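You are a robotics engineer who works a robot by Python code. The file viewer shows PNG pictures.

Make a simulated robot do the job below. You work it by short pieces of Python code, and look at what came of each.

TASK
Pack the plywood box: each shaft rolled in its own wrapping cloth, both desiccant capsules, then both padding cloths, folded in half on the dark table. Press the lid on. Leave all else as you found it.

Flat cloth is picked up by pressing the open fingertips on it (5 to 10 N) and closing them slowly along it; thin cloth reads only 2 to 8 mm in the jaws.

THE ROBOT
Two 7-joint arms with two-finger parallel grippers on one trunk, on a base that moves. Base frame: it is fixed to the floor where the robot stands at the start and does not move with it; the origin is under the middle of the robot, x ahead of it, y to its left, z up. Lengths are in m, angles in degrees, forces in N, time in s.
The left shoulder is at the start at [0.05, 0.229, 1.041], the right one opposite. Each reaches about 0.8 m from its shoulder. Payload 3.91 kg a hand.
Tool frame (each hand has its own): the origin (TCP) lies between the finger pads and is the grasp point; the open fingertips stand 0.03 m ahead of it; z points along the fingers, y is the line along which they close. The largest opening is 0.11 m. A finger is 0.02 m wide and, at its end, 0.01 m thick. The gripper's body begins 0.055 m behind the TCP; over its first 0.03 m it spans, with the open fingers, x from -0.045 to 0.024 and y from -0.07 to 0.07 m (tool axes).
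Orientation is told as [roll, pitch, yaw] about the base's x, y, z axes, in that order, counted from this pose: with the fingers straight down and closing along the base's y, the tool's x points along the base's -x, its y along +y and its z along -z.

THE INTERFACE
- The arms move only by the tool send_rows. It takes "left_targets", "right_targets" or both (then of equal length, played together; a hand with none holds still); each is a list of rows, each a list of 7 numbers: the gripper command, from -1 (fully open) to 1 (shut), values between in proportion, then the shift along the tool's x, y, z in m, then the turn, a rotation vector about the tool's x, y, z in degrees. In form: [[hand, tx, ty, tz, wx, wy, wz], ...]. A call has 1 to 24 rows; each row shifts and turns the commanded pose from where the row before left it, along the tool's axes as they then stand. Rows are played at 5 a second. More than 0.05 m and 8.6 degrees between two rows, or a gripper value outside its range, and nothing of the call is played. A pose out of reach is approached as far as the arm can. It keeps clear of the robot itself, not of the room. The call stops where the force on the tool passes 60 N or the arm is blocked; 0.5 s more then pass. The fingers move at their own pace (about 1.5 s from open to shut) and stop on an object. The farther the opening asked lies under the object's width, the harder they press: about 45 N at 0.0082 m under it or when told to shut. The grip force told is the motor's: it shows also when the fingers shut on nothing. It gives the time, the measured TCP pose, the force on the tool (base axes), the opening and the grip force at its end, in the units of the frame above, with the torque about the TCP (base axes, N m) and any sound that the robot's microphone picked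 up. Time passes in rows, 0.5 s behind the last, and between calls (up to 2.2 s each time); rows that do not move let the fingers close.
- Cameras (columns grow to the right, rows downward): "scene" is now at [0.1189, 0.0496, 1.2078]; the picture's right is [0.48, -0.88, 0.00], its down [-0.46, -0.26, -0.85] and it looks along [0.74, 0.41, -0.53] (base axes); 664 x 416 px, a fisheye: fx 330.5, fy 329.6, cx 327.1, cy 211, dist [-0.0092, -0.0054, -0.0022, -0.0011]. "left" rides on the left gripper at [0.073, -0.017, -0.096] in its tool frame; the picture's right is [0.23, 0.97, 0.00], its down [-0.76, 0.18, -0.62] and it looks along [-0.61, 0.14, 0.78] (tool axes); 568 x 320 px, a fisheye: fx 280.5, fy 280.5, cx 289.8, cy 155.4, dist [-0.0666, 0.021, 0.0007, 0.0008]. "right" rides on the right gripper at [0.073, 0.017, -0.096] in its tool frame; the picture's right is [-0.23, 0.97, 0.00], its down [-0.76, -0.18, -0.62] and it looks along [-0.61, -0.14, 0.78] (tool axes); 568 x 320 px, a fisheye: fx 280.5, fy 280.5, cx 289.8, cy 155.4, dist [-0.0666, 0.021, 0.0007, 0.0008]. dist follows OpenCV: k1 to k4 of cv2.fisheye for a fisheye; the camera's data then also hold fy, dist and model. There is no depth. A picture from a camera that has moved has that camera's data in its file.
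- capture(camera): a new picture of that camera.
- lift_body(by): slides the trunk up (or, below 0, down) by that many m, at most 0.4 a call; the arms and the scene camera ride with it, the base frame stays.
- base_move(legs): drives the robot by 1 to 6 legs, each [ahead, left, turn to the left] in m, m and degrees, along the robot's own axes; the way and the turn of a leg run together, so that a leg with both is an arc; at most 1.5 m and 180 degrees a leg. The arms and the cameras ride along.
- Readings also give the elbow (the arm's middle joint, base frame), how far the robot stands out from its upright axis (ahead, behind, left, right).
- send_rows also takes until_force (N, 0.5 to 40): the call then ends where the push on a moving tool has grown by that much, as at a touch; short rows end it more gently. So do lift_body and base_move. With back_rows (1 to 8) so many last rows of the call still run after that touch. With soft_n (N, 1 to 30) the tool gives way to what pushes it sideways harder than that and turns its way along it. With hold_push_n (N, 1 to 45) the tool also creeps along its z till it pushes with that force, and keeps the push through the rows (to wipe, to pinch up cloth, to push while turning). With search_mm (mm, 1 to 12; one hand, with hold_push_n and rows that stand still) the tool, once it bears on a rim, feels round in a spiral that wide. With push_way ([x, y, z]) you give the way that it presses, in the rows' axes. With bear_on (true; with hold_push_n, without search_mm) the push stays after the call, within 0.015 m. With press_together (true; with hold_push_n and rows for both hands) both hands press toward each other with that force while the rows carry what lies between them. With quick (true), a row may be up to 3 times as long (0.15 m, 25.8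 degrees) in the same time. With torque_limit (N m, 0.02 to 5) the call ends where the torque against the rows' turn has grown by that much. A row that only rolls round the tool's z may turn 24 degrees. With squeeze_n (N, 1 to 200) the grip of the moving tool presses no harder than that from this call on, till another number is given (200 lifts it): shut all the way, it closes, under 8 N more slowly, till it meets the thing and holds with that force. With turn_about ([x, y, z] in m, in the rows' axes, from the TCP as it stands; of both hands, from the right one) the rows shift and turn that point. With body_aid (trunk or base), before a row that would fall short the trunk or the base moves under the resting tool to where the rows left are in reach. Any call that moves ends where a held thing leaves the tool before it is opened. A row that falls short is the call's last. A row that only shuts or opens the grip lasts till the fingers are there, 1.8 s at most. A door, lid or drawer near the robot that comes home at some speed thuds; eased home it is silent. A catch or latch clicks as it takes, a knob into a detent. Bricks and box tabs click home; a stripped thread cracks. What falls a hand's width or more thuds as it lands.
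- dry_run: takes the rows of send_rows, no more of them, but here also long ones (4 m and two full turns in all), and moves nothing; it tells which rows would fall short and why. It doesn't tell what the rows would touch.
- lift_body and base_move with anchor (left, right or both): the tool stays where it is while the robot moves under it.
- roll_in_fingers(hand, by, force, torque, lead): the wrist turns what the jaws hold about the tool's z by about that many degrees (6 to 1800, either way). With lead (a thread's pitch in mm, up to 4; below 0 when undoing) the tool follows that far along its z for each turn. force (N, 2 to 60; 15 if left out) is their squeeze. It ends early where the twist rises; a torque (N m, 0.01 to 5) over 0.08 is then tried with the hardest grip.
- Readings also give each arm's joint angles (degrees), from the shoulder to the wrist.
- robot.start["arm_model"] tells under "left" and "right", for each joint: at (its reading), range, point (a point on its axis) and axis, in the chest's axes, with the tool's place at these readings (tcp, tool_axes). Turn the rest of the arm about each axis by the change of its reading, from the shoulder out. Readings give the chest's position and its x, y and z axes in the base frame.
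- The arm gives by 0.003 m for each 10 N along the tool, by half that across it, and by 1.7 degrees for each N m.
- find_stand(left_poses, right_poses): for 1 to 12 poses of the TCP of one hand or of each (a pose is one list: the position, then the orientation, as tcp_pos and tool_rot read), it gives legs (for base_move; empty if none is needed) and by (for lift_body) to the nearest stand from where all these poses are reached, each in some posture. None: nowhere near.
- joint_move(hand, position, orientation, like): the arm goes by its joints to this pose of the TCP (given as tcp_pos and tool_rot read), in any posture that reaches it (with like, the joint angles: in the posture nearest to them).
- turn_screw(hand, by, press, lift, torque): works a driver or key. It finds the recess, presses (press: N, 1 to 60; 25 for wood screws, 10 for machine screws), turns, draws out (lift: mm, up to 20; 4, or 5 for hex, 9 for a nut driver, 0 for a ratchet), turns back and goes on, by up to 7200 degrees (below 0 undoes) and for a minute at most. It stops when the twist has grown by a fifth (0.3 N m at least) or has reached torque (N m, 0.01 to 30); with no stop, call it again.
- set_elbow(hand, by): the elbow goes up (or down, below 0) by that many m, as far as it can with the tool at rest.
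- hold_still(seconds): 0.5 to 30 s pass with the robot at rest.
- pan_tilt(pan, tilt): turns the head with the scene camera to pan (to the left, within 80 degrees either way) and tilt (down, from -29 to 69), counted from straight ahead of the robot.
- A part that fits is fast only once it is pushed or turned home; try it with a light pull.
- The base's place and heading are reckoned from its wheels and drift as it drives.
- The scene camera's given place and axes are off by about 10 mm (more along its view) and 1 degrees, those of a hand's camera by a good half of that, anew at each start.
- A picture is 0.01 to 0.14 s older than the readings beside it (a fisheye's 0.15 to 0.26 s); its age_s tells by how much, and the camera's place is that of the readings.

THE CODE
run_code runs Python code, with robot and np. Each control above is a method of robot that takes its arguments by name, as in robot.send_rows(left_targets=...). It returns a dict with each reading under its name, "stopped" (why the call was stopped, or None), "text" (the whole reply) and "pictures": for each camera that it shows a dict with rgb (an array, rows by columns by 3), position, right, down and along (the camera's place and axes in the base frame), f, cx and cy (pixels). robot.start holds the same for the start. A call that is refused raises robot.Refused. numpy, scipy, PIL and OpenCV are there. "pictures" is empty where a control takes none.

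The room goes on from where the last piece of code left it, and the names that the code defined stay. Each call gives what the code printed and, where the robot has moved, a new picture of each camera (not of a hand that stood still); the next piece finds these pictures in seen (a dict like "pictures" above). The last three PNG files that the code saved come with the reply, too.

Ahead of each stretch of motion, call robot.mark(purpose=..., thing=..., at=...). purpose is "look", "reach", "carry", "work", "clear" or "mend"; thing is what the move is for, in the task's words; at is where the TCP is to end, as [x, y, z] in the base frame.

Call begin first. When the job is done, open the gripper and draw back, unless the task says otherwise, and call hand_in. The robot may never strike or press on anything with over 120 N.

Request:
begin()

```text
The code runs in /workdir/runs/start0.
clock: 0.0
left_tcp_pos: [0.3597, 0.4109, 0.8772]
left_tool_rot: [0.5, -0.1, -0.1]
left_wrist_force: [0.0, 0.0, 0.0]
left_torque: [0.0, 0.0, 0.0]
left_gripper_width: 0.1099
left_gripper_force: 0.2
left_joint angles: [44.6, 84.5, -37.0, 115.6, 89.3, -98.8, 29.0]
left_elbow: [0.0908, 0.536, 1.0228]
right_tcp_pos: [0.416, 0.0138, 0.8812]
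right_tool_rot: [-0.4, -0.1, 0.0]
right_wrist_force: [0.0, 0.0, 0.0]
right_torque: [0.0, 0.0, 0.0]
right_gripper_width: 0.1099
right_gripper_force: 0.0
right_joint angles: [88.5, 12.6, -82.8, 95.2, -91.0, 97.4, -97.6]
right_elbow: [0.3569, -0.277, 1.0352]
trunk travel left (down, up): [-0.261, 0.242]
robot x, y, heading: [0.0, 0.003, 0.1]
stands out: [0.46, 0.3, 0.6, 0.33]
chest position: [-0.0, 0.0, 1.0412]
chest axes: [[1.0, 0.0, 0.0], [0.0, 1.0, 0.0], [0.0, 0.0, 1.0]]
head pan, tilt: [29.0, 32.1]
at 0 s; pictures: scene, right, left
```

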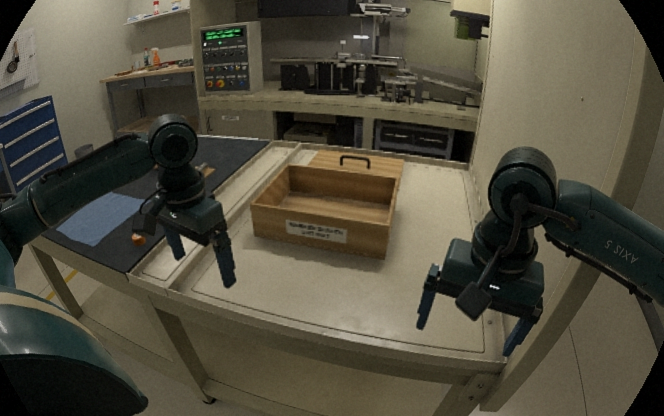

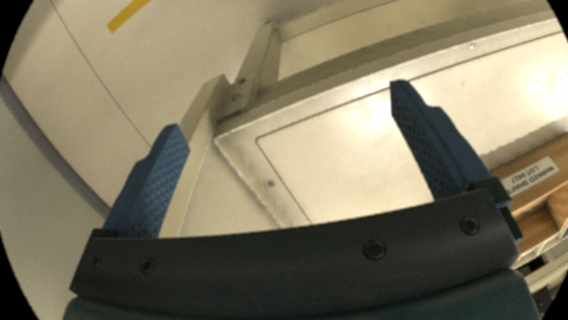

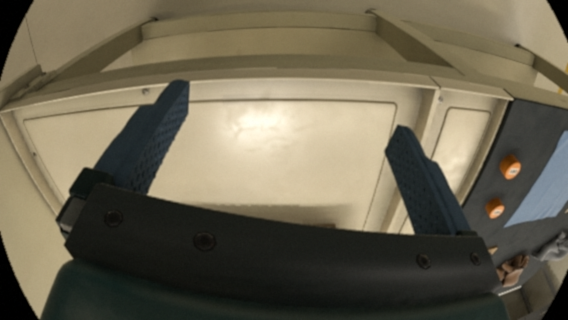

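```python
import numpy as np, cv2, json
from PIL import Image
from scipy.spatial.transform import Rotation as Rot
print(robot.start.keys())
for k,v in robot.start.items():
    if k not in('pictures','text'): print(k, v)
for k,p in robot.start['pictures'].items():
    print(k,{a:b for a,b in p.items() if a!='rgb'})
def save(p,name,scale=2,crop=None):
    im=p['rgb'] if isinstance(p,dict) else p
    if crop is not None:
        x0,y0,x1,y1=crop; im=im[y0:y1,x0:x1]
    im=cv2.resize(im,None,fx=scale,fy=scale,interpolation=cv2.INTER_CUBIC)
    Image.fromarray(im).save(name)
save(robot.start['pictures']['scene'],'s0.png',2.4)
```

```text
dict_keys(['stopped', 'text', 'clock', 'left_tcp_pos', 'left_tool_rot', 'left_wrist_force', 'left_torque', 'left_gripper_width', 'left_gripper_force', 'left_joint angles', 'left_elbow', 'right_tcp_pos', 'right_tool_rot', 'right_wrist_force', 'right_torque', 'right_gripper_width', 'right_gripper_force', 'right_joint angles', 'right_elbow', 'trunk travel left (down, up)', 'robot x, y, heading', 'stands out', 'chest position', 'chest axes', 'head pan, tilt', 'pictures', 'arm_model'])
stopped None
clock 0.0
left_tcp_pos [0.3597, 0.4109, 0.8772]
left_tool_rot [0.5, -0.1, -0.1]
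left_wrist_force [0.0, 0.0, 0.0]
left_torque [0.0, 0.0, 0.0]
left_gripper_width 0.1099
left_gripper_force 0.2
left_joint angles [44.6, 84.5, -37.0, 115.6, 89.3, -98.8, 29.0]
left_elbow [0.0908, 0.536, 1.0228]
right_tcp_pos [0.416, 0.0138, 0.8812]
right_tool_rot [-0.4, -0.1, 0.0]
right_wrist_force [0.0, 0.0, 0.0]
right_torque [0.0, 0.0, 0.0]
right_gripper_width 0.1099
right_gripper_force 0.0
right_joint angles [88.5, 12.6, -82.8, 95.2, -91.0, 97.4, -97.6]
right_elbow [0.3569, -0.277, 1.0352]
trunk travel left (down, up) [-0.261, 0.242]
robot x, y, heading [0.0, 0.003, 0.1]
stands out [0.46, 0.3, 0.6, 0.33]
chest position [-0.0, 0.0, 1.0412]
chest axes [[1.0, 0.0, 0.0], [0.0, 1.0, 0.0], [0.0, 0.0, 1.0]]
head pan, tilt [29.0, 32.1]
arm_model {'left': {'at': [44.55, 84.49, -37.05, 115.6, 89.25, -98.77, 29.0], 'range': [[-66.0, 170.0], [-23.0, 147.0], [-147.0, 147.0], [2.0, 144.0], [-164.0, 164.0], [-115.0, 115.0], [-172.0, 172.0]], 'point': [[0.05, 0.1646, 0.0], [0.05, 0.229, 0.0], [0.0563, 0.3216, -0.0064], [0.0907, 0.5364, -0.0185], [0.1833, 0.5076, -0.0043], [0.3594, 0.4092, 0.0261], [0.3595, 0.4097, -0.0289]], 'axis': [[0.0, -1.0, 0.0], [0.7126, 0.0, 0.7016], [-0.0673, -0.9954, 0.0684], [0.1281, -0.0766, -0.9888], [-0.8632, 0.4823, -0.1492], [-0.4866, -0.8736, -0.0086], [-0.0012, -0.0092, 1.0]], 'slides': [False, False, False, False, False, False, False], 'tcp': [0.3596, 0.4109, -0.1639], 'tool_axes': [[-1.0, 0.002, -0.0012], [0.002, 1.0, 0.0092], [0.0012, 0.0092, -1.0]]}, 'right': {'at': [88.46, 12.63, -82.84, 95.25, -91.03, 97.35, -97.57], 'range': [[-66.0, 170.0], [-23.0, 147.0], [-147.0, 147.0], [2.0, 144.0], [-164.0, 164.0], [-115.0, 115.0], [-172.0, 172.0]], 'point': [[0.05, -0.1646, 0.0], [0.05, -0.229, 0.0], [0.1407, -0.2493, -0.0024], [0.3568, -0.2774, -0.0058],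 [0.3891, -0.1855, 0.0055], [0.4157, 0.0152, 0.0301], [0.4158, 0.0148, -0.0249]], 'axis': [[0.0, -1.0, 0.0], [-0.0269, 0.0, -0.9996], [0.9754, -0.2187, -0.0262], [-0.0006, -0.1216, 0.9926], [0.1302, 0.9841, 0.1206], [-0.9913, 0.1314, -0.0026], [0.0016, -0.0077, -1.0]], 'slides': [False, False, False, False, False, False, False], 'tcp': [0.416, 0.0138, -0.1599], 'tool_axes': [[-1.0, -0.0004, -0.0016], [-0.0004, 1.0, -0.0077], [0.0016, -0.0077, -1.0]]}}
scene {'position': array([0.1189, 0.0496, 1.2078]), 'right': array([ 0.4842, -0.875 ,  0.    ]), 'down': array([-0.4644, -0.257 , -0.8475]), 'along': array([ 0.7415,  0.4103, -0.5308]), 'f': 330.5, 'cx': 327.1, 'cy': 211.0, 'fy': 329.6, 'dist': array([-0.0092, -0.0054, -0.0022, -0.0011]), 'model': 'fisheye', 'age_s': 0.241}
right {'position': array([0.343 , 0.0312, 0.9762]), 'right': array([ 0.2274,  0.9738, -0.0067]), 'down': array([ 0.7613, -0.1735,  0.6249]), 'along': array([ 0.6073, -0.1472, -0.7808]), 'f': 280.5, 'cx': 289.8, 'cy': 155.4, 'fy': 280.5, 'dist': array([-0.0666,  0.021 ,  0.0007,  0.0008]), 'model': 'fisheye', 'age_s': 0.239}
left {'position': array([0.2871, 0.3933, 0.9739]), 'right': array([-0.2247,  0.9744,  0.0096]), 'down': array([0.762 , 0.1695, 0.625 ]), 'along': array([ 0.6073,  0.1478, -0.7806]), 'f': 280.5, 'cx': 289.8, 'cy': 155.4, 'fy': 280.5, 'dist': array([-0.0666,  0.021 ,  0.0007,  0.0008]), 'model': 'fisheye', 'age_s': 0.245}
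at 0 s; pictures: s0.png
```

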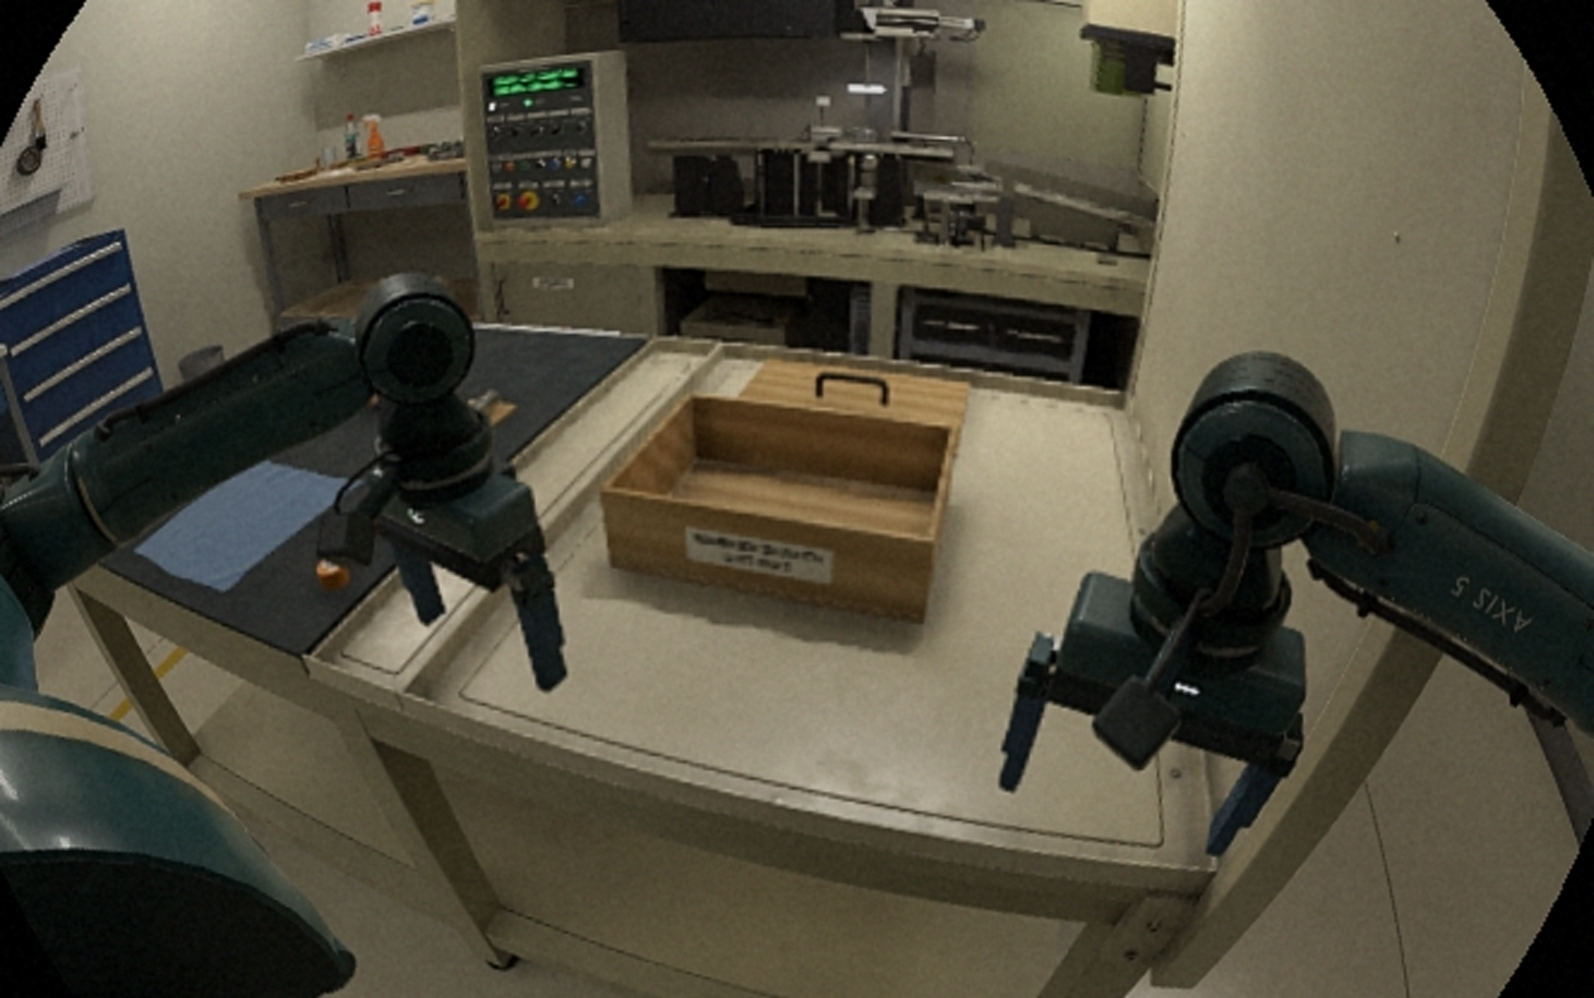

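```python
robot.mark(purpose="look",thing="dark table",at=[0.36,0.41,0.877])
r=robot.pan_tilt(pan=62,tilt=32)
print(r['text'])
c=robot.capture(camera='scene')
print(c.keys())
p1=c['pictures']['scene']
save(p1,'s1.png',2.4)
save(robot.start['pictures']['left'],'l0.png',2.5)
```

```text
clock: 1.4
left_tcp_pos: [0.3597, 0.4109, 0.8772]
left_tool_rot: [0.5, -0.1, -0.1]
left_wrist_force: [0.1, 0.0, 0.0]
left_torque: [0.0, 0.02, 0.0]
left_gripper_width: 0.1099
left_gripper_force: 0.1
left_joint angles: [44.6, 84.5, -37.0, 115.6, 89.3, -98.8, 29.0]
left_elbow: [0.0908, 0.536, 1.0228]
right_tcp_pos: [0.416, 0.0137, 0.8812]
right_tool_rot: [-0.4, -0.1, 0.0]
right_wrist_force: [0.0, 0.1, 0.1]
right_torque: [-0.01, 0.0, 0.0]
right_gripper_width: 0.1099
right_gripper_force: 0.0
right_joint angles: [88.5, 12.6, -82.8, 95.2, -91.0, 97.4, -97.6]
right_elbow: [0.3569, -0.277, 1.0352]
trunk travel left (down, up): [-0.261, 0.242]
robot x, y, heading: [0.0, 0.003, 0.1]
stands out: [0.46, 0.3, 0.6, 0.33]
chest position: [-0.0, 0.0, 1.0412]
chest axes: [[1.0, 0.0, 0.0], [0.0, 1.0, 0.0], [0.0, 0.0, 1.0]]
head pan, tilt: [62.0, 32.1]
dict_keys(['stopped', 'text', 'taken', 'pictures'])
at 1 s; pictures: scene, s1.png, l0.png
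```

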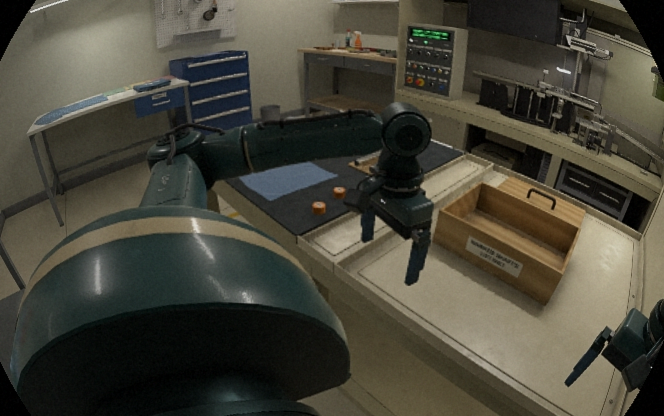

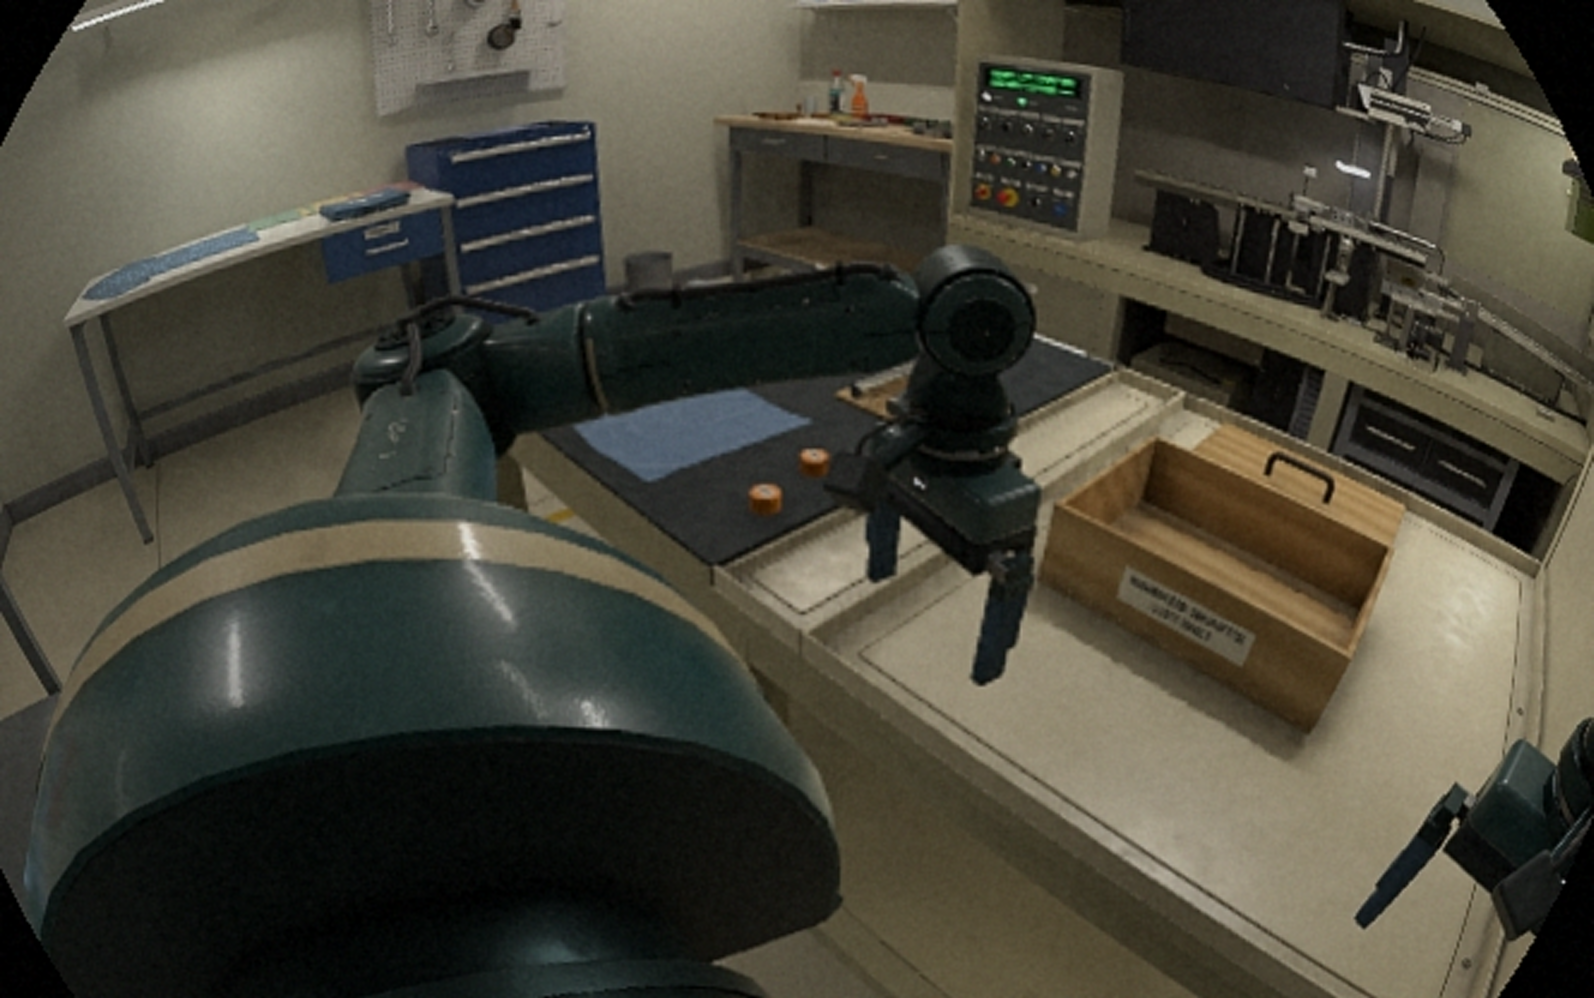

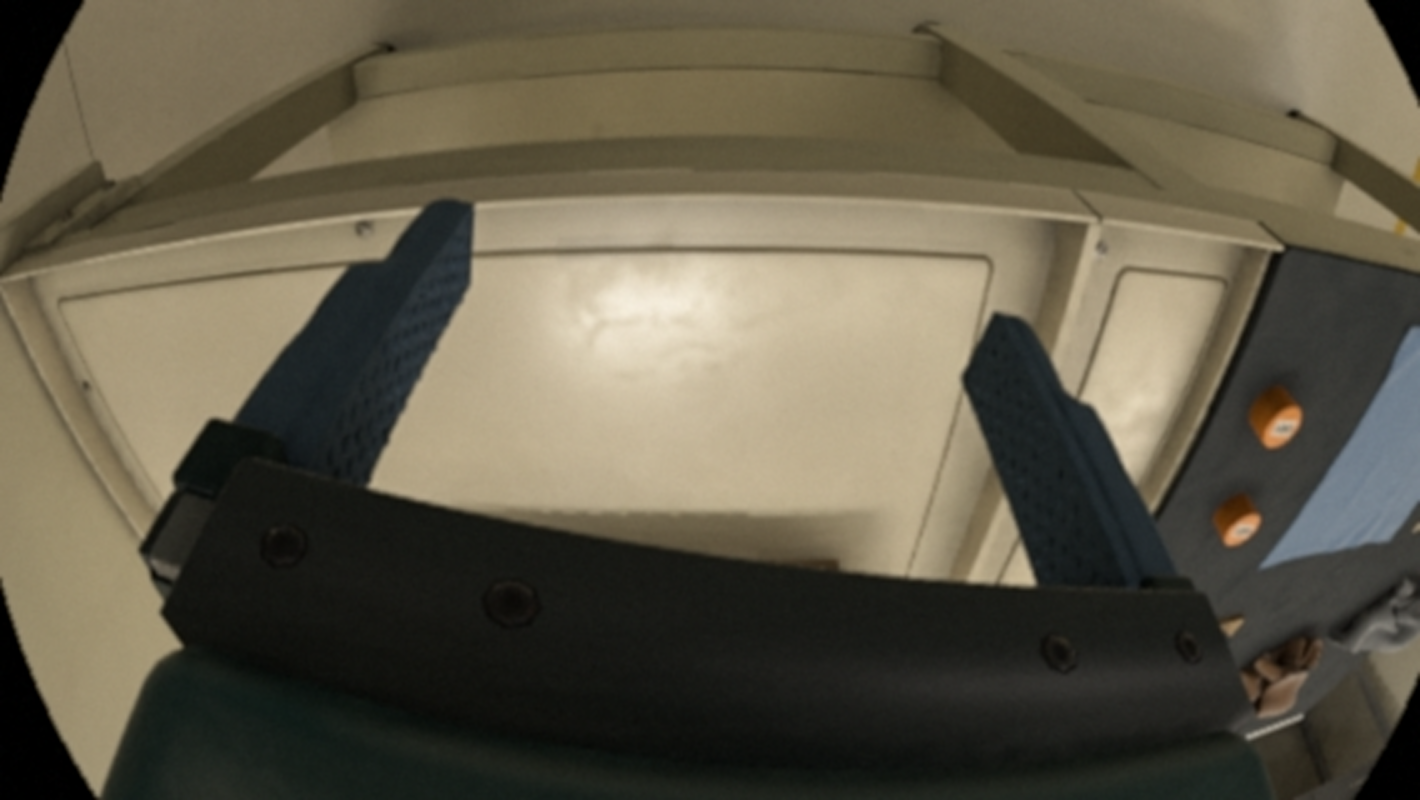

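```python
def cam_R(p): return np.array([p['right'],p['down'],p['along']],float).T
def unproj(p,u,v):
    x=(np.asarray(u,float)-p['cx'])/p['f']; y=(np.asarray(v,float)-p['cy'])/p['fy']
    td=np.hypot(x,y); k=p['dist']; t=td.copy()
    for i in range(12):
        f=t*(1+k[0]*t**2+k[1]*t**4+k[2]*t**6+k[3]*t**8)-td
        d=1+3*k[0]*t**2+5*k[1]*t**4+7*k[2]*t**6+9*k[3]*t**8
        t=t-f/d
    s=np.sin(t)/np.maximum(td,1e-9)
    d=np.stack([x*s,y*s,np.cos(t)],-1)
    return d@cam_R(p).T
def proj(p,X):
    c=(np.asarray(X,float)-p['position'])@cam_R(p)
    r=np.hypot(c[...,0],c[...,1]); t=np.arctan2(r,c[...,2]); k=p['dist']
    td=t*(1+k[0]*t**2+k[1]*t**4+k[2]*t**6+k[3]*t**8)
    s=td/np.maximum(r,1e-9)
    return np.stack([p['cx']+p['f']*c[...,0]*s,p['cy']+p['fy']*c[...,1]*s],-1)
def onz(p,u,v,z):
    d=unproj(p,u,v); t=(z-p['position'][2])/d[...,2]
    return p['position']+d*np.asarray(t)[...,None]
def tri(obs):
    A=np.zeros((3,3));b=np.zeros(3)
    for p,u,v in obs:
        d=unproj(p,u,v); M=np.eye(3)-np.outer(d,d); A+=M; b+=M@p['position']
    X=np.linalg.solve(A,b)
    return X,[np.round(proj(p,X)-[u,v],1) for p,u,v in obs]
def top(p,z,xr,yr,name=None,res=0.001,grid=0.05,gain=1.0):
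    # picture: up=+x, left=+y
    xs=np.arange(xr[1],xr[0],-res); ys=np.arange(yr[1],yr[0],-res)
    X,Y=np.meshgrid(xs,ys,indexing='ij')
    uv=proj(p,np.stack([X,Y,np.full_like(X,z)],-1)).astype(np.float32)
    im=cv2.remap(p['rgb'],uv[...,0],uv[...,1],cv2.INTER_CUBIC)
    im=np.clip(im.astype(float)*gain,0,255).astype(np.uint8)
    raw=im.copy()
    if grid:
        ov=im.copy()
        for x in np.arange(np.ceil(xr[0]/grid)*grid,xr[1],grid):
            r=int(round((xr[1]-x)/res)); cv2.line(ov,(0,r),(im.shape[1],r),(0,255,0),1)
        for y in np.arange(np.ceil(yr[0]/grid)*grid,yr[1],grid):
            c=int(round((yr[1]-y)/res)); cv2.line(ov,(c,0),(c,im.shape[0]),(0,255,0),1)
        im=cv2.addWeighted(im,0.75,ov,0.25,0)
        for x in np.arange(np.ceil(xr[0]/grid)*grid,xr[1],grid):
            r=int(round((xr[1]-x)/res)); cv2.putText(im,'%.2f'%x,(2,r-2),0,0.4,(255,255,0),1)
        for y in np.arange(np.ceil(yr[0]/grid)*grid,yr[1],grid):
            c=int(round((yr[1]-y)/res)); cv2.putText(im,'%.2f'%y,(c+2,12),0,0.4,(255,255,0),1)
    if name: Image.fromarray(im).save(name)
    return raw
np.set_printoptions(precision=4,suppress=True)
s0=robot.start['pictures']['scene'];l0=robot.start['pictures']['left'];r0=robot.start['pictures']['right']
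print('cap1',tri([(p1,766/2.4,492/2.4),(l0,1284/2.5,428/2.5)]))
print('cap2',tri([(p1,815/2.4,456/2.4),(l0,1245/2.5,525/2.5)]))
print('dark corner',tri([(p1,712/2.4,567/2.4),(l0,1283/2.5,248/2.5),(s0,304/2.4,655/2.4)]))
print('line corner',tri([(p1,860/2.4,652/2.4),(l0,990/2.5,258/2.5),(s0,461/2.4,693/2.4)]))
print('line corner R',tri([(r0,257,139),(l0,60/2.5,298/2.5),(s0,1163/2.4,846/2.4)]))
print('cloth corner',tri([(p1,812/2.4,422/2.4),(l0,1260/2.5,568/2.5)]))
```

```text
cap1 (array([0.4296, 0.804 , 0.7302]), [array([-0.4, -0.2]), array([-0.6,  0. ])])
cap2 (array([0.5271, 0.8614, 0.7252]), [array([-0.8,  0.1]), array([-0.9,  0.7])])
dark corner (array([0.3292, 0.7358, 0.7006]), [array([-0.5, -0.4]), array([0.1, 0.1]), array([0.6, 0.4])])
line corner (array([0.3999, 0.5507, 0.6949]), [array([-1. , -0.3]), array([-0.7,  0.2]), array([ 0.6, -0. ])])
line corner R (array([ 0.5488, -0.0649,  0.6703]), [array([-0.2,  3.3]), array([-0.3,  0.6]), array([-1.5,  2.4])])
cloth corner (array([0.596 , 0.9857, 0.7064]), [array([-0.1, -0.4]), array([-0.4, -0.4])])
at 1 s; pictures: none, as the robot has not moved
```

```python
top(p1,0.70,(0.1,1.5),(-0.2,1.6),'t1.png',res=0.0015,grid=0.1,gain=1.3)
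top(s0,0.70,(0.1,1.5),(-0.2,1.6),'t0.png',res=0.0015,grid=0.1,gain=1.3)
top(l0,0.70,(0.1,1.5),(-0.2,1.6),'t2.png',res=0.0015,grid=0.1,gain=1.3);
```

```text
at 1 s; pictures: t1.png, t0.png, t2.png
```

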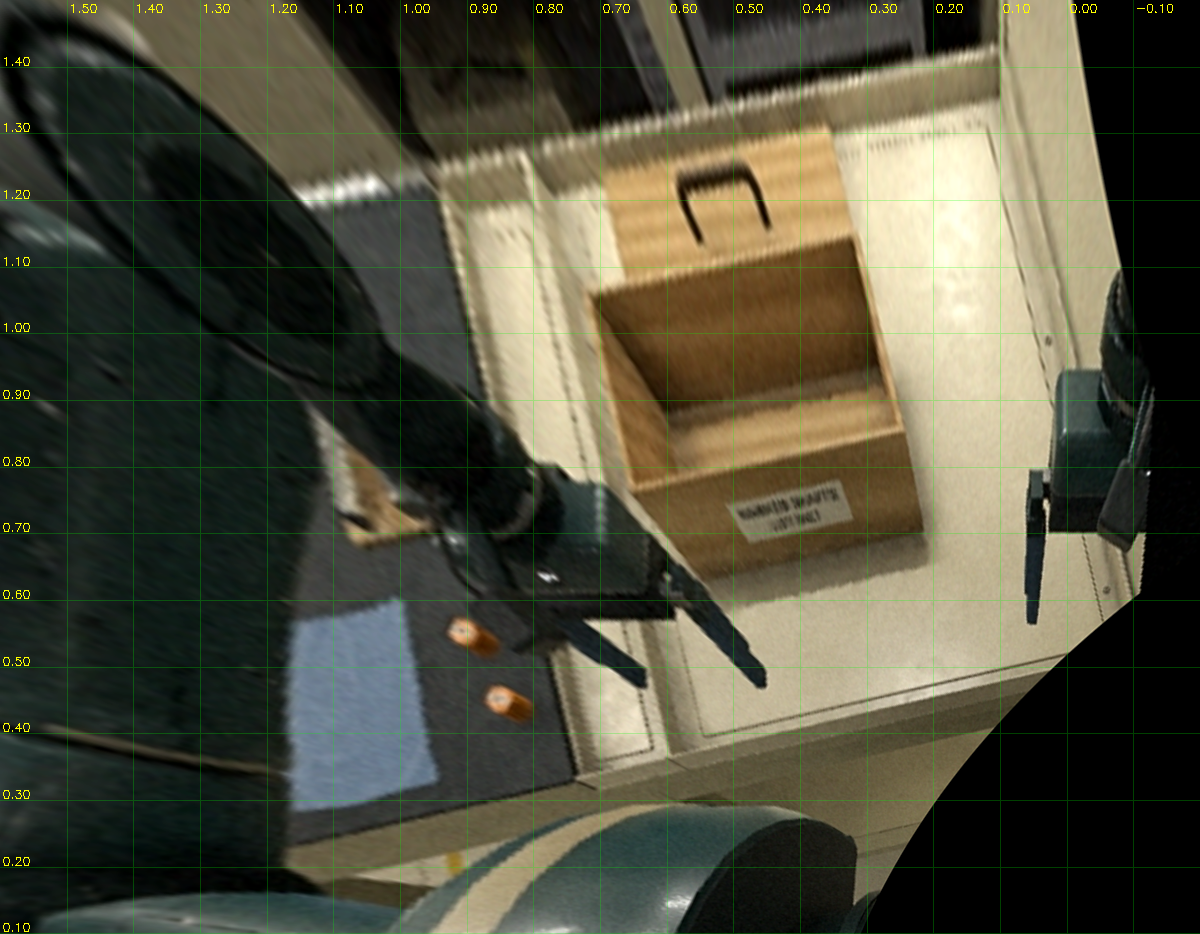

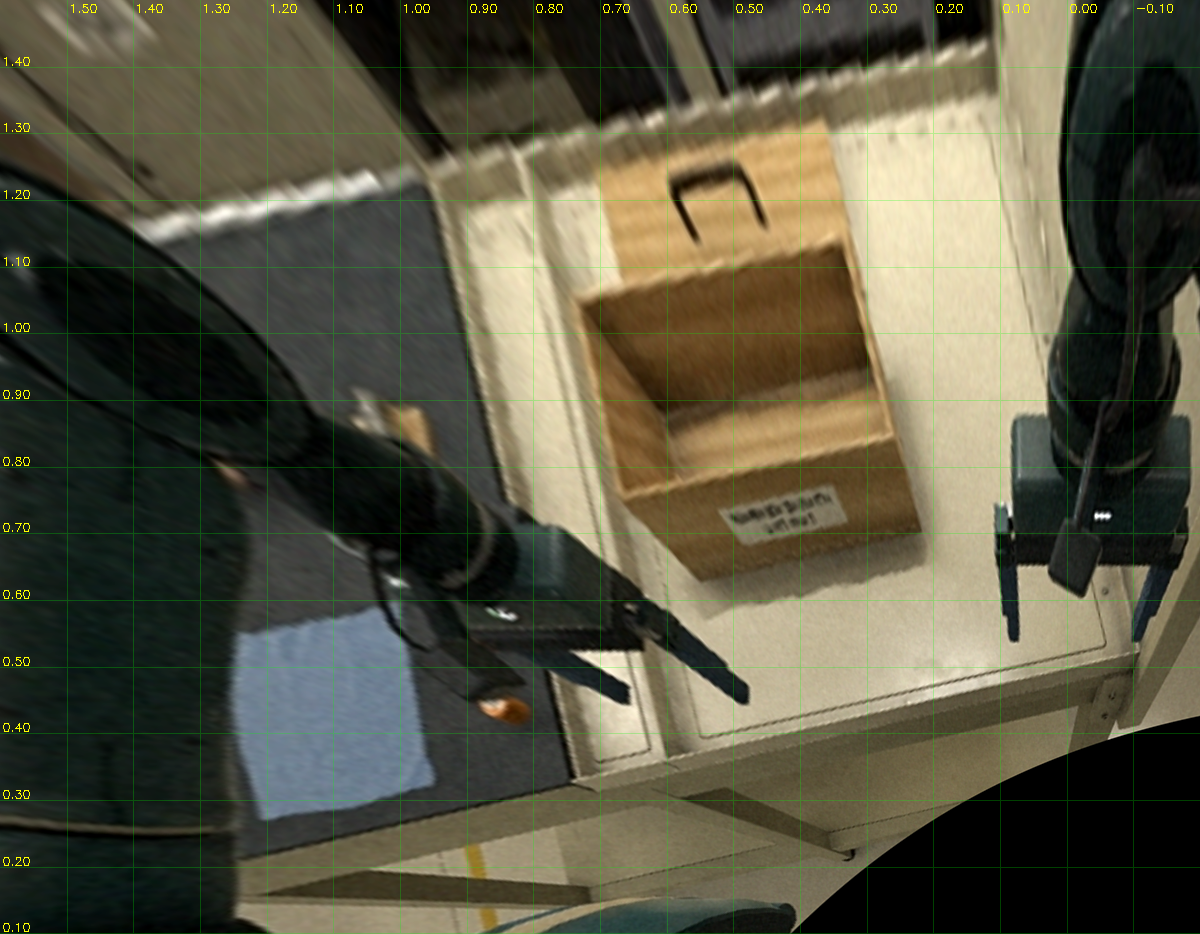

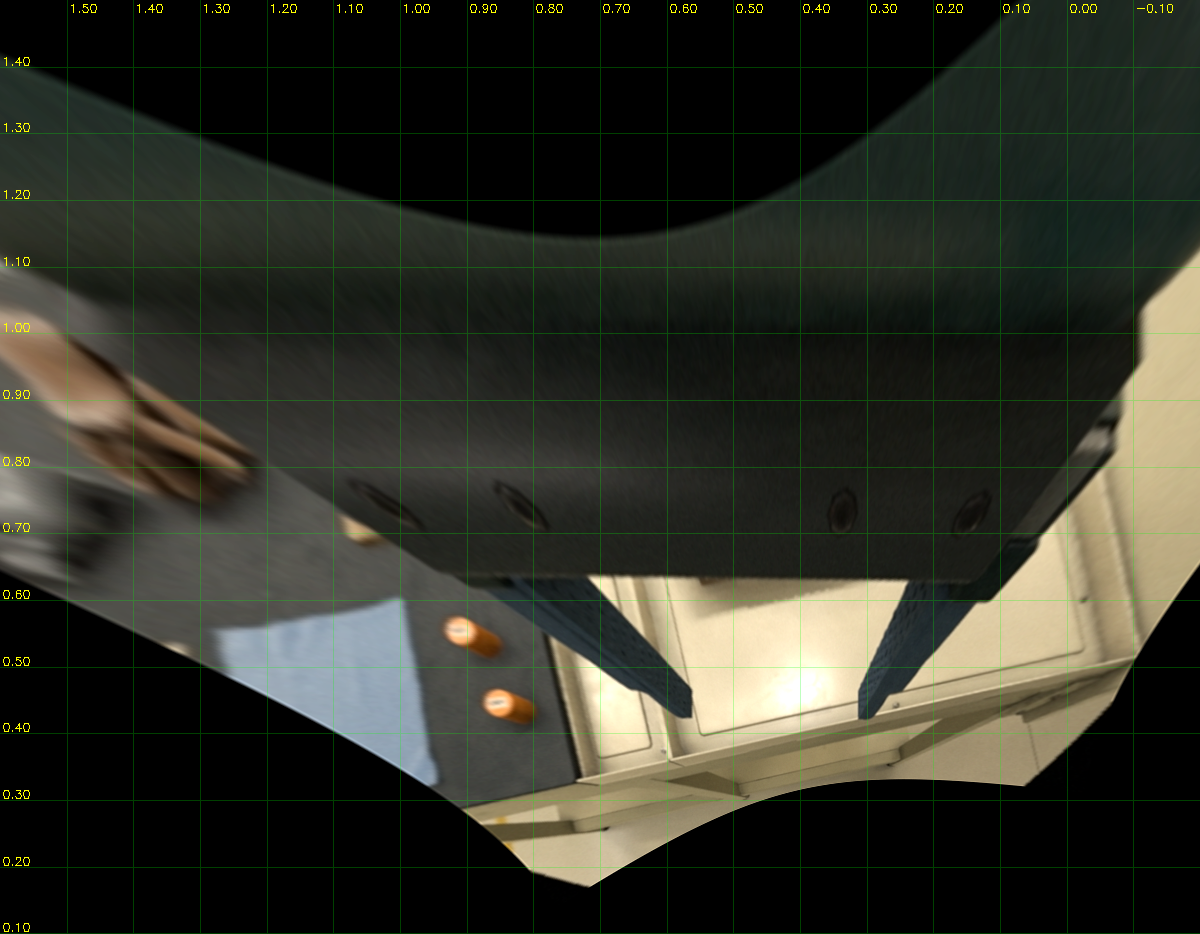

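```python
print(onz(p1,55/2.4,692/2.4,0), onz(p1,150/2.4,542/2.4,0), onz(p1,10/2.4,720/2.4,0),onz(p1,25/2.4,850/2.4,0))
top(p1,0.0,(-1.5,1.5),(-0.2,3.2),'t1.png',res=0.003,grid=0.2,gain=1.5);
```

```text
[-1.2671  1.884   0.    ] [-1.0507  2.6108  0.    ] [-1.4437  1.8128  0.    ] [-1.2407  1.2993 -0.    ]
at 1 s; pictures: t1.png
```

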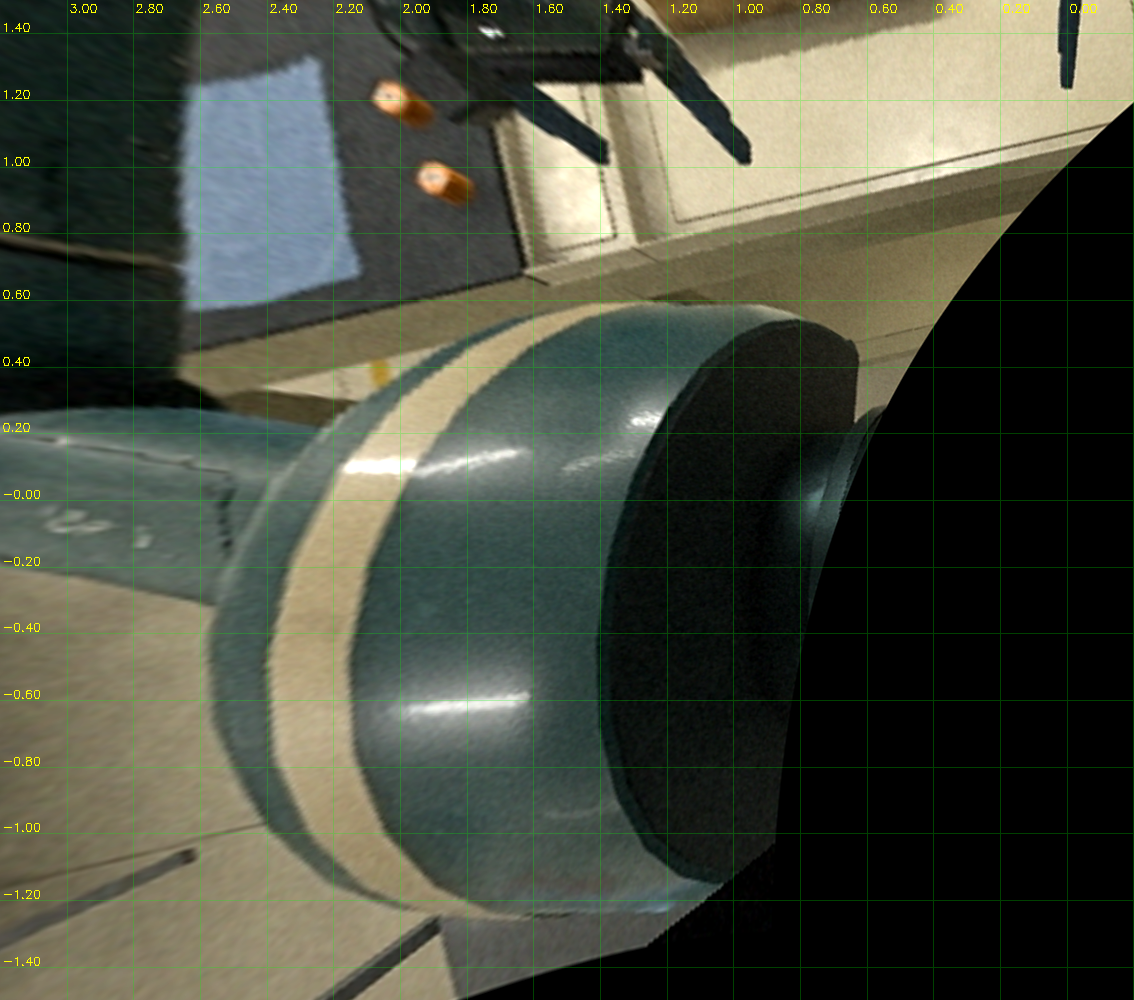

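```python
robot.mark(purpose="reach",thing="wrapping cloth on the dark table",at=[0.13,1.52,0.877])
r=robot.base_move(legs=[[-0.018,1.055,12.7]])
print(r['text'])
r=robot.pan_tilt(pan=0,tilt=45)
c=robot.capture(camera='scene'); p2=c['pictures']['scene']
save(p2,'s1.png',2.4)
```

```text
clock: 10.6
left_tcp_pos: [0.149, 1.526, 0.877]
left_tool_rot: [0.5, -0.1, 11.5]
left_wrist_force: [-0.2, 0.2, -0.3]
left_torque: [-0.02, -0.03, 0.0]
left_gripper_width: 0.1099
left_gripper_force: 0.0
left_joint angles: [44.6, 84.5, -37.0, 115.6, 89.3, -98.8, 29.0]
left_elbow: [-0.1401, 1.5949, 1.0228]
right_tcp_pos: [0.2843, 1.1483, 0.8813]
right_tool_rot: [-0.5, -0.1, 11.6]
right_wrist_force: [-0.3, -0.1, -0.6]
right_torque: [0.02, -0.04, -0.01]
right_gripper_width: 0.1099
right_gripper_force: 0.1
right_joint angles: [88.5, 12.6, -82.8, 95.2, -91.0, 97.4, -97.6]
right_elbow: [0.285, 0.8509, 1.0349]
trunk travel left (down, up): [-0.261, 0.242]
robot x, y, heading: [-0.1241, 1.0511, 11.6]
stands out: [0.46, 0.3, 0.6, 0.33]
chest position: [-0.1207, 1.0513, 1.0412]
chest axes: [[0.9795, 0.2012, 0.0001], [-0.2012, 0.9795, -0.0007], [-0.0002, 0.0006, 1.0]]
head pan, tilt: [62.1, 32.1]
at 12 s; pictures: scene, right, left, s1.png
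```

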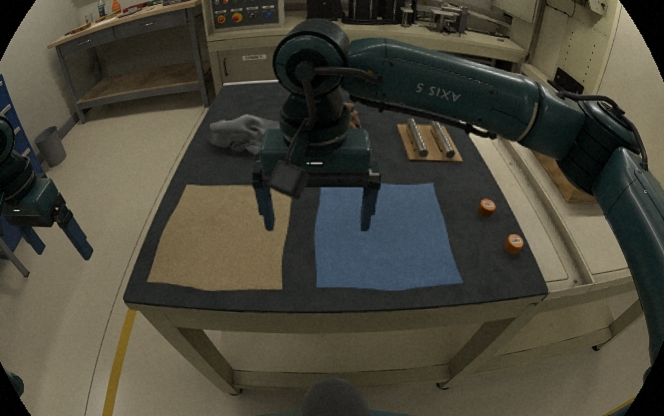

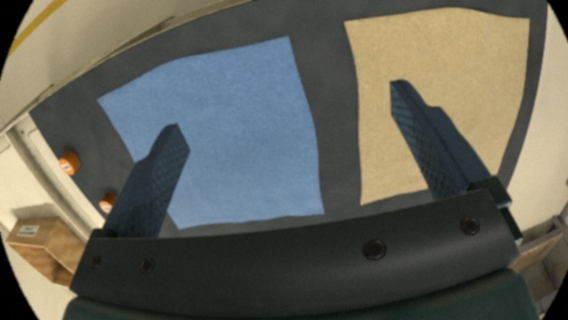

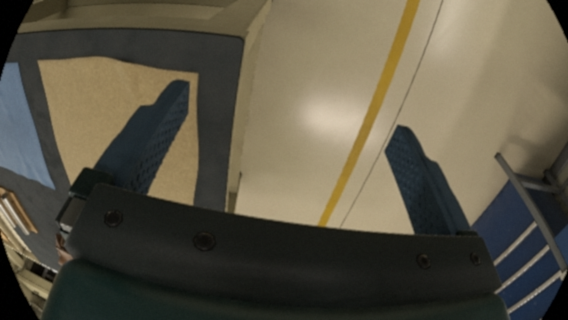

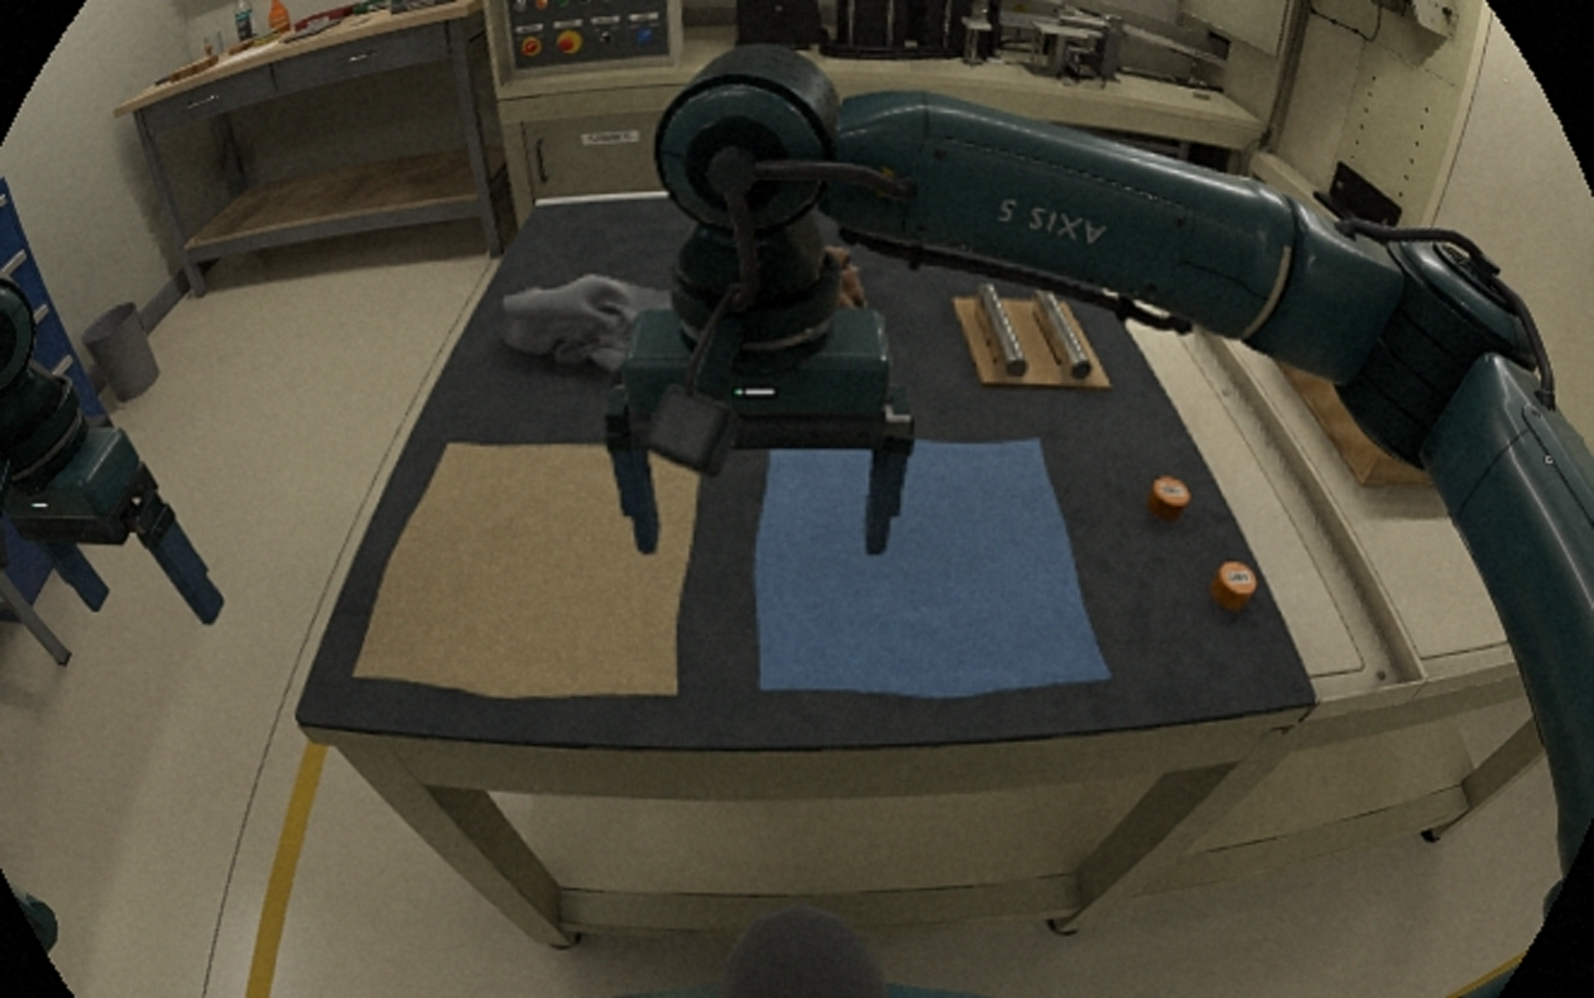

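```python
r2=seen['right']; l2=seen['left']
S=2.4
for n,a,b in [('blue NR',(1110,678),(97,100)),('blue NL',(760,689),(289,36)),('tan NR',(677,695),(344,22)),('tan NL',(355,675),(529,19)),('blue FR',(1038,439),(178,229)),('cap1',(1238,578),(66,165))]:
    print(n,tri([(p2,a[0]/S,a[1]/S),(r2,*b)]), onz(p2,a[0]/S,a[1]/S,0.70))
print(tri([(p2,355/S,675/S),(l2,198,73)]),tri([(p2,677/S,695/S),(l2,38,60)]))
a=onz(p2,299/S,717/S,.7);b=onz(p2,1314/S,703/S,.7);print(a,b,np.degrees(np.arctan2(b[0]-a[0],a[1]-b[1])))
save(p2,'a.png',8,(385,105,475,175))
save(p2,'b.png',7,(195,90,375,170))
save(r2,'c.png',2.6)
```

```text
blue NR (array([0.3229, 0.9049, 0.7231]), [array([-0.9,  1.8]), array([-0.9,  2.7])]) [0.3434 0.8944 0.7   ]
blue NL (array([0.2692, 1.1469, 0.7346]), [array([ 0.5, -0.1]), array([ 0.9, -0.3])]) [0.2896 1.1533 0.7   ]
tan NR (array([0.2564, 1.1988, 0.7281]), [array([2.2, 0.2]), array([ 3.9, -0.5])]) [0.2717 1.2102 0.7   ]
tan NL (array([0.2166, 1.4634, 0.6982]), [array([1.7, 2.6]), array([3.1, 3.1])]) [0.22   1.4687 0.7   ]
blue FR (array([0.5651, 0.9561, 0.7318]), [array([0.1, 3.4]), array([0.8, 4.4])]) [0.6175 0.9475 0.7   ]
cap1 (array([0.4188, 0.7896, 0.7402]), [array([-0.9,  3.5]), array([-0.5,  4.4])]) [0.4674 0.7596 0.7   ]
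(array([0.2095, 1.4526, 0.7191]), [array([-0.2,  0.8]), array([-0.5,  1.5])]) (array([0.2629, 1.2065, 0.7118]), [array([-0.1,  1.1]), array([-0.3,  1.3])])
[0.1686 1.4987 0.7   ] [0.3394 0.7064 0.7   ] 12.167155146814059
at 12 s; pictures: a.png, b.png, c.png
```

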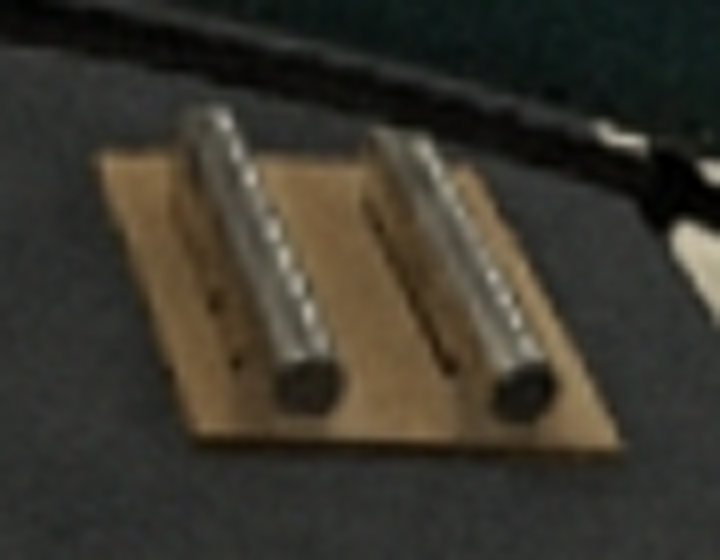

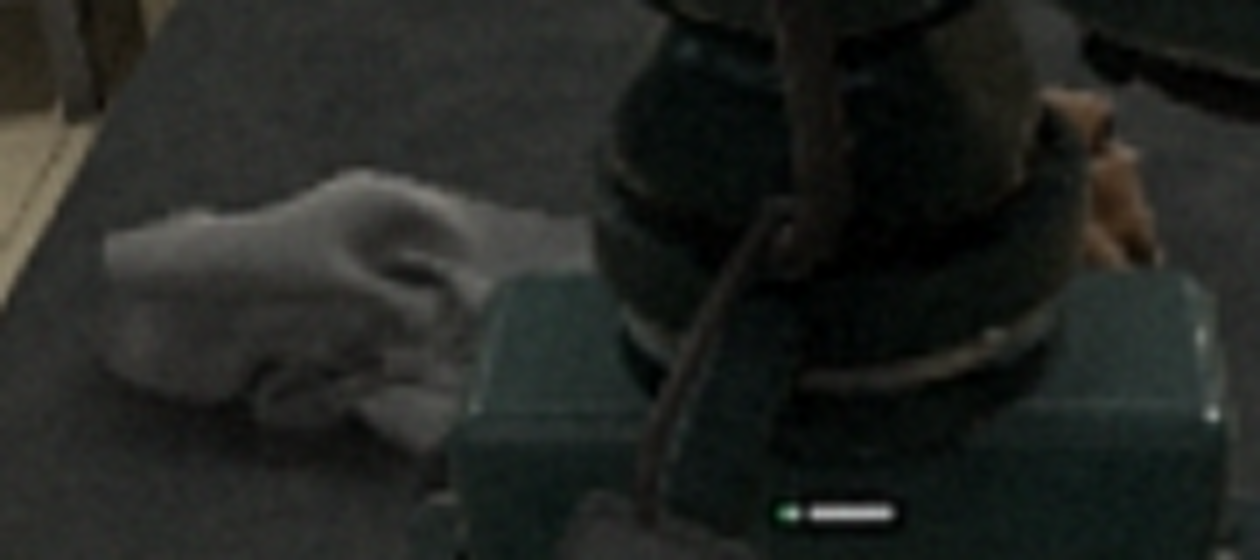

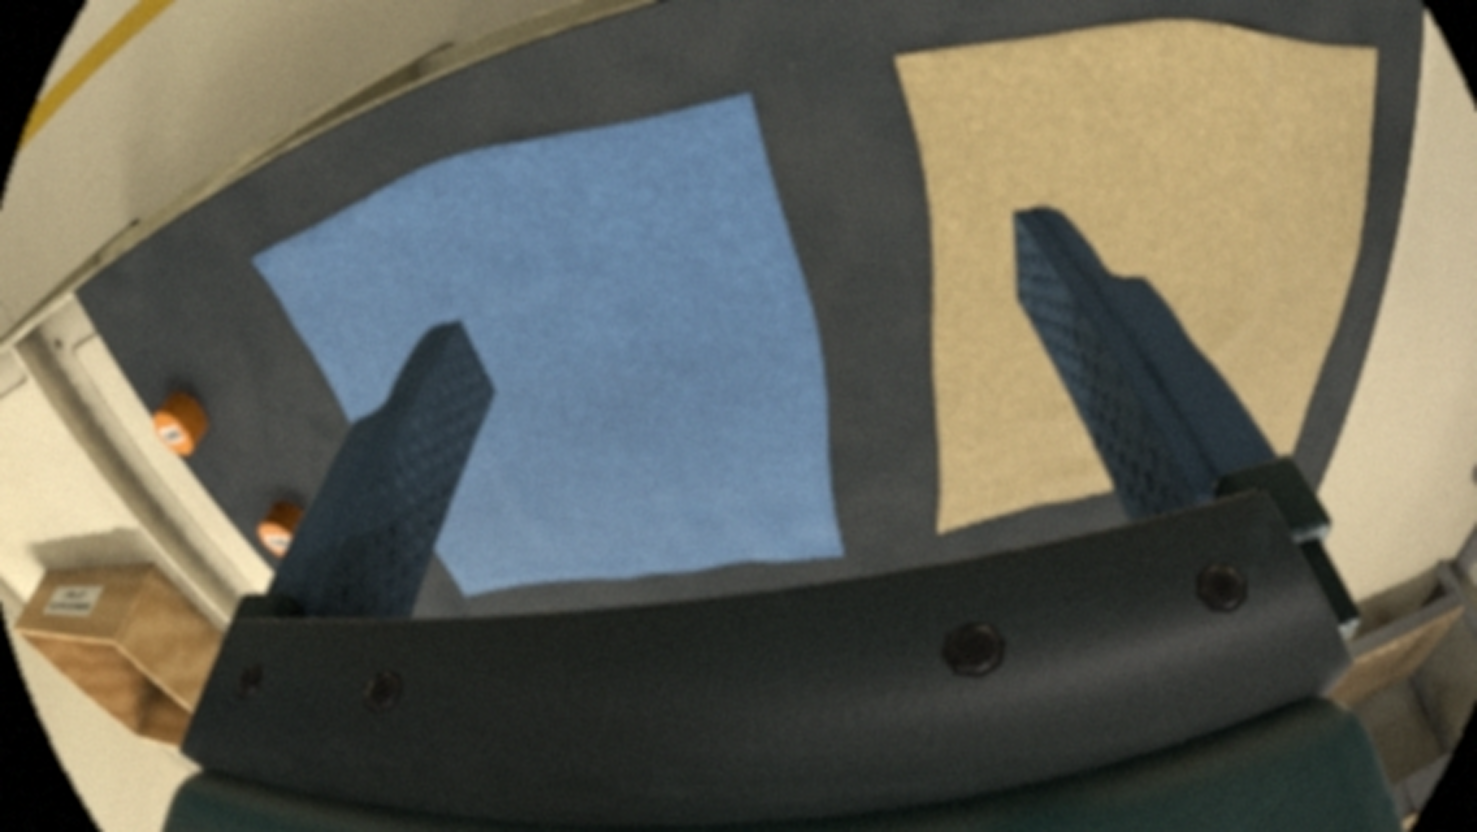

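```python
# table frame T
T0=np.array([-0.1241,1.0511,0.]); TH=12.0
RT=Rot.from_euler('z',TH,degrees=True).as_matrix()
def toT(X): return (np.asarray(X,float)-T0)@RT
def fromT(X): return np.asarray(X,float)@RT.T+T0
R0=np.diag([-1.,1,-1])
def rpy2R(r): return Rot.from_euler('xyz',r,degrees=True).as_matrix()@R0
def R2rpy(R): return Rot.from_matrix(R@R0).as_euler('xyz',degrees=True)
def camT(p):
    q=dict(p); q['position']=toT(p['position'])
    for k in('right','down','along'): q[k]=np.asarray(p[k])@RT
    return q
robot.mark(purpose="look",thing="room in front of the dark table",at=[0.284,1.148,0.881])
r=robot.pan_tilt(pan=0,tilt=66)
p3=robot.capture(camera='scene')['pictures']['scene']
save(p3,'s1.png',2.4)
top(camT(p2),0.71,(0.3,1.35),(-0.6,0.6),'t1.png',res=0.001,grid=0.1,gain=1.5);
print(camT(p3)['position'])
```

```text
[ 0.0983 -0.0019  1.1564]
at 14 s; pictures: scene, s1.png, t1.png
```

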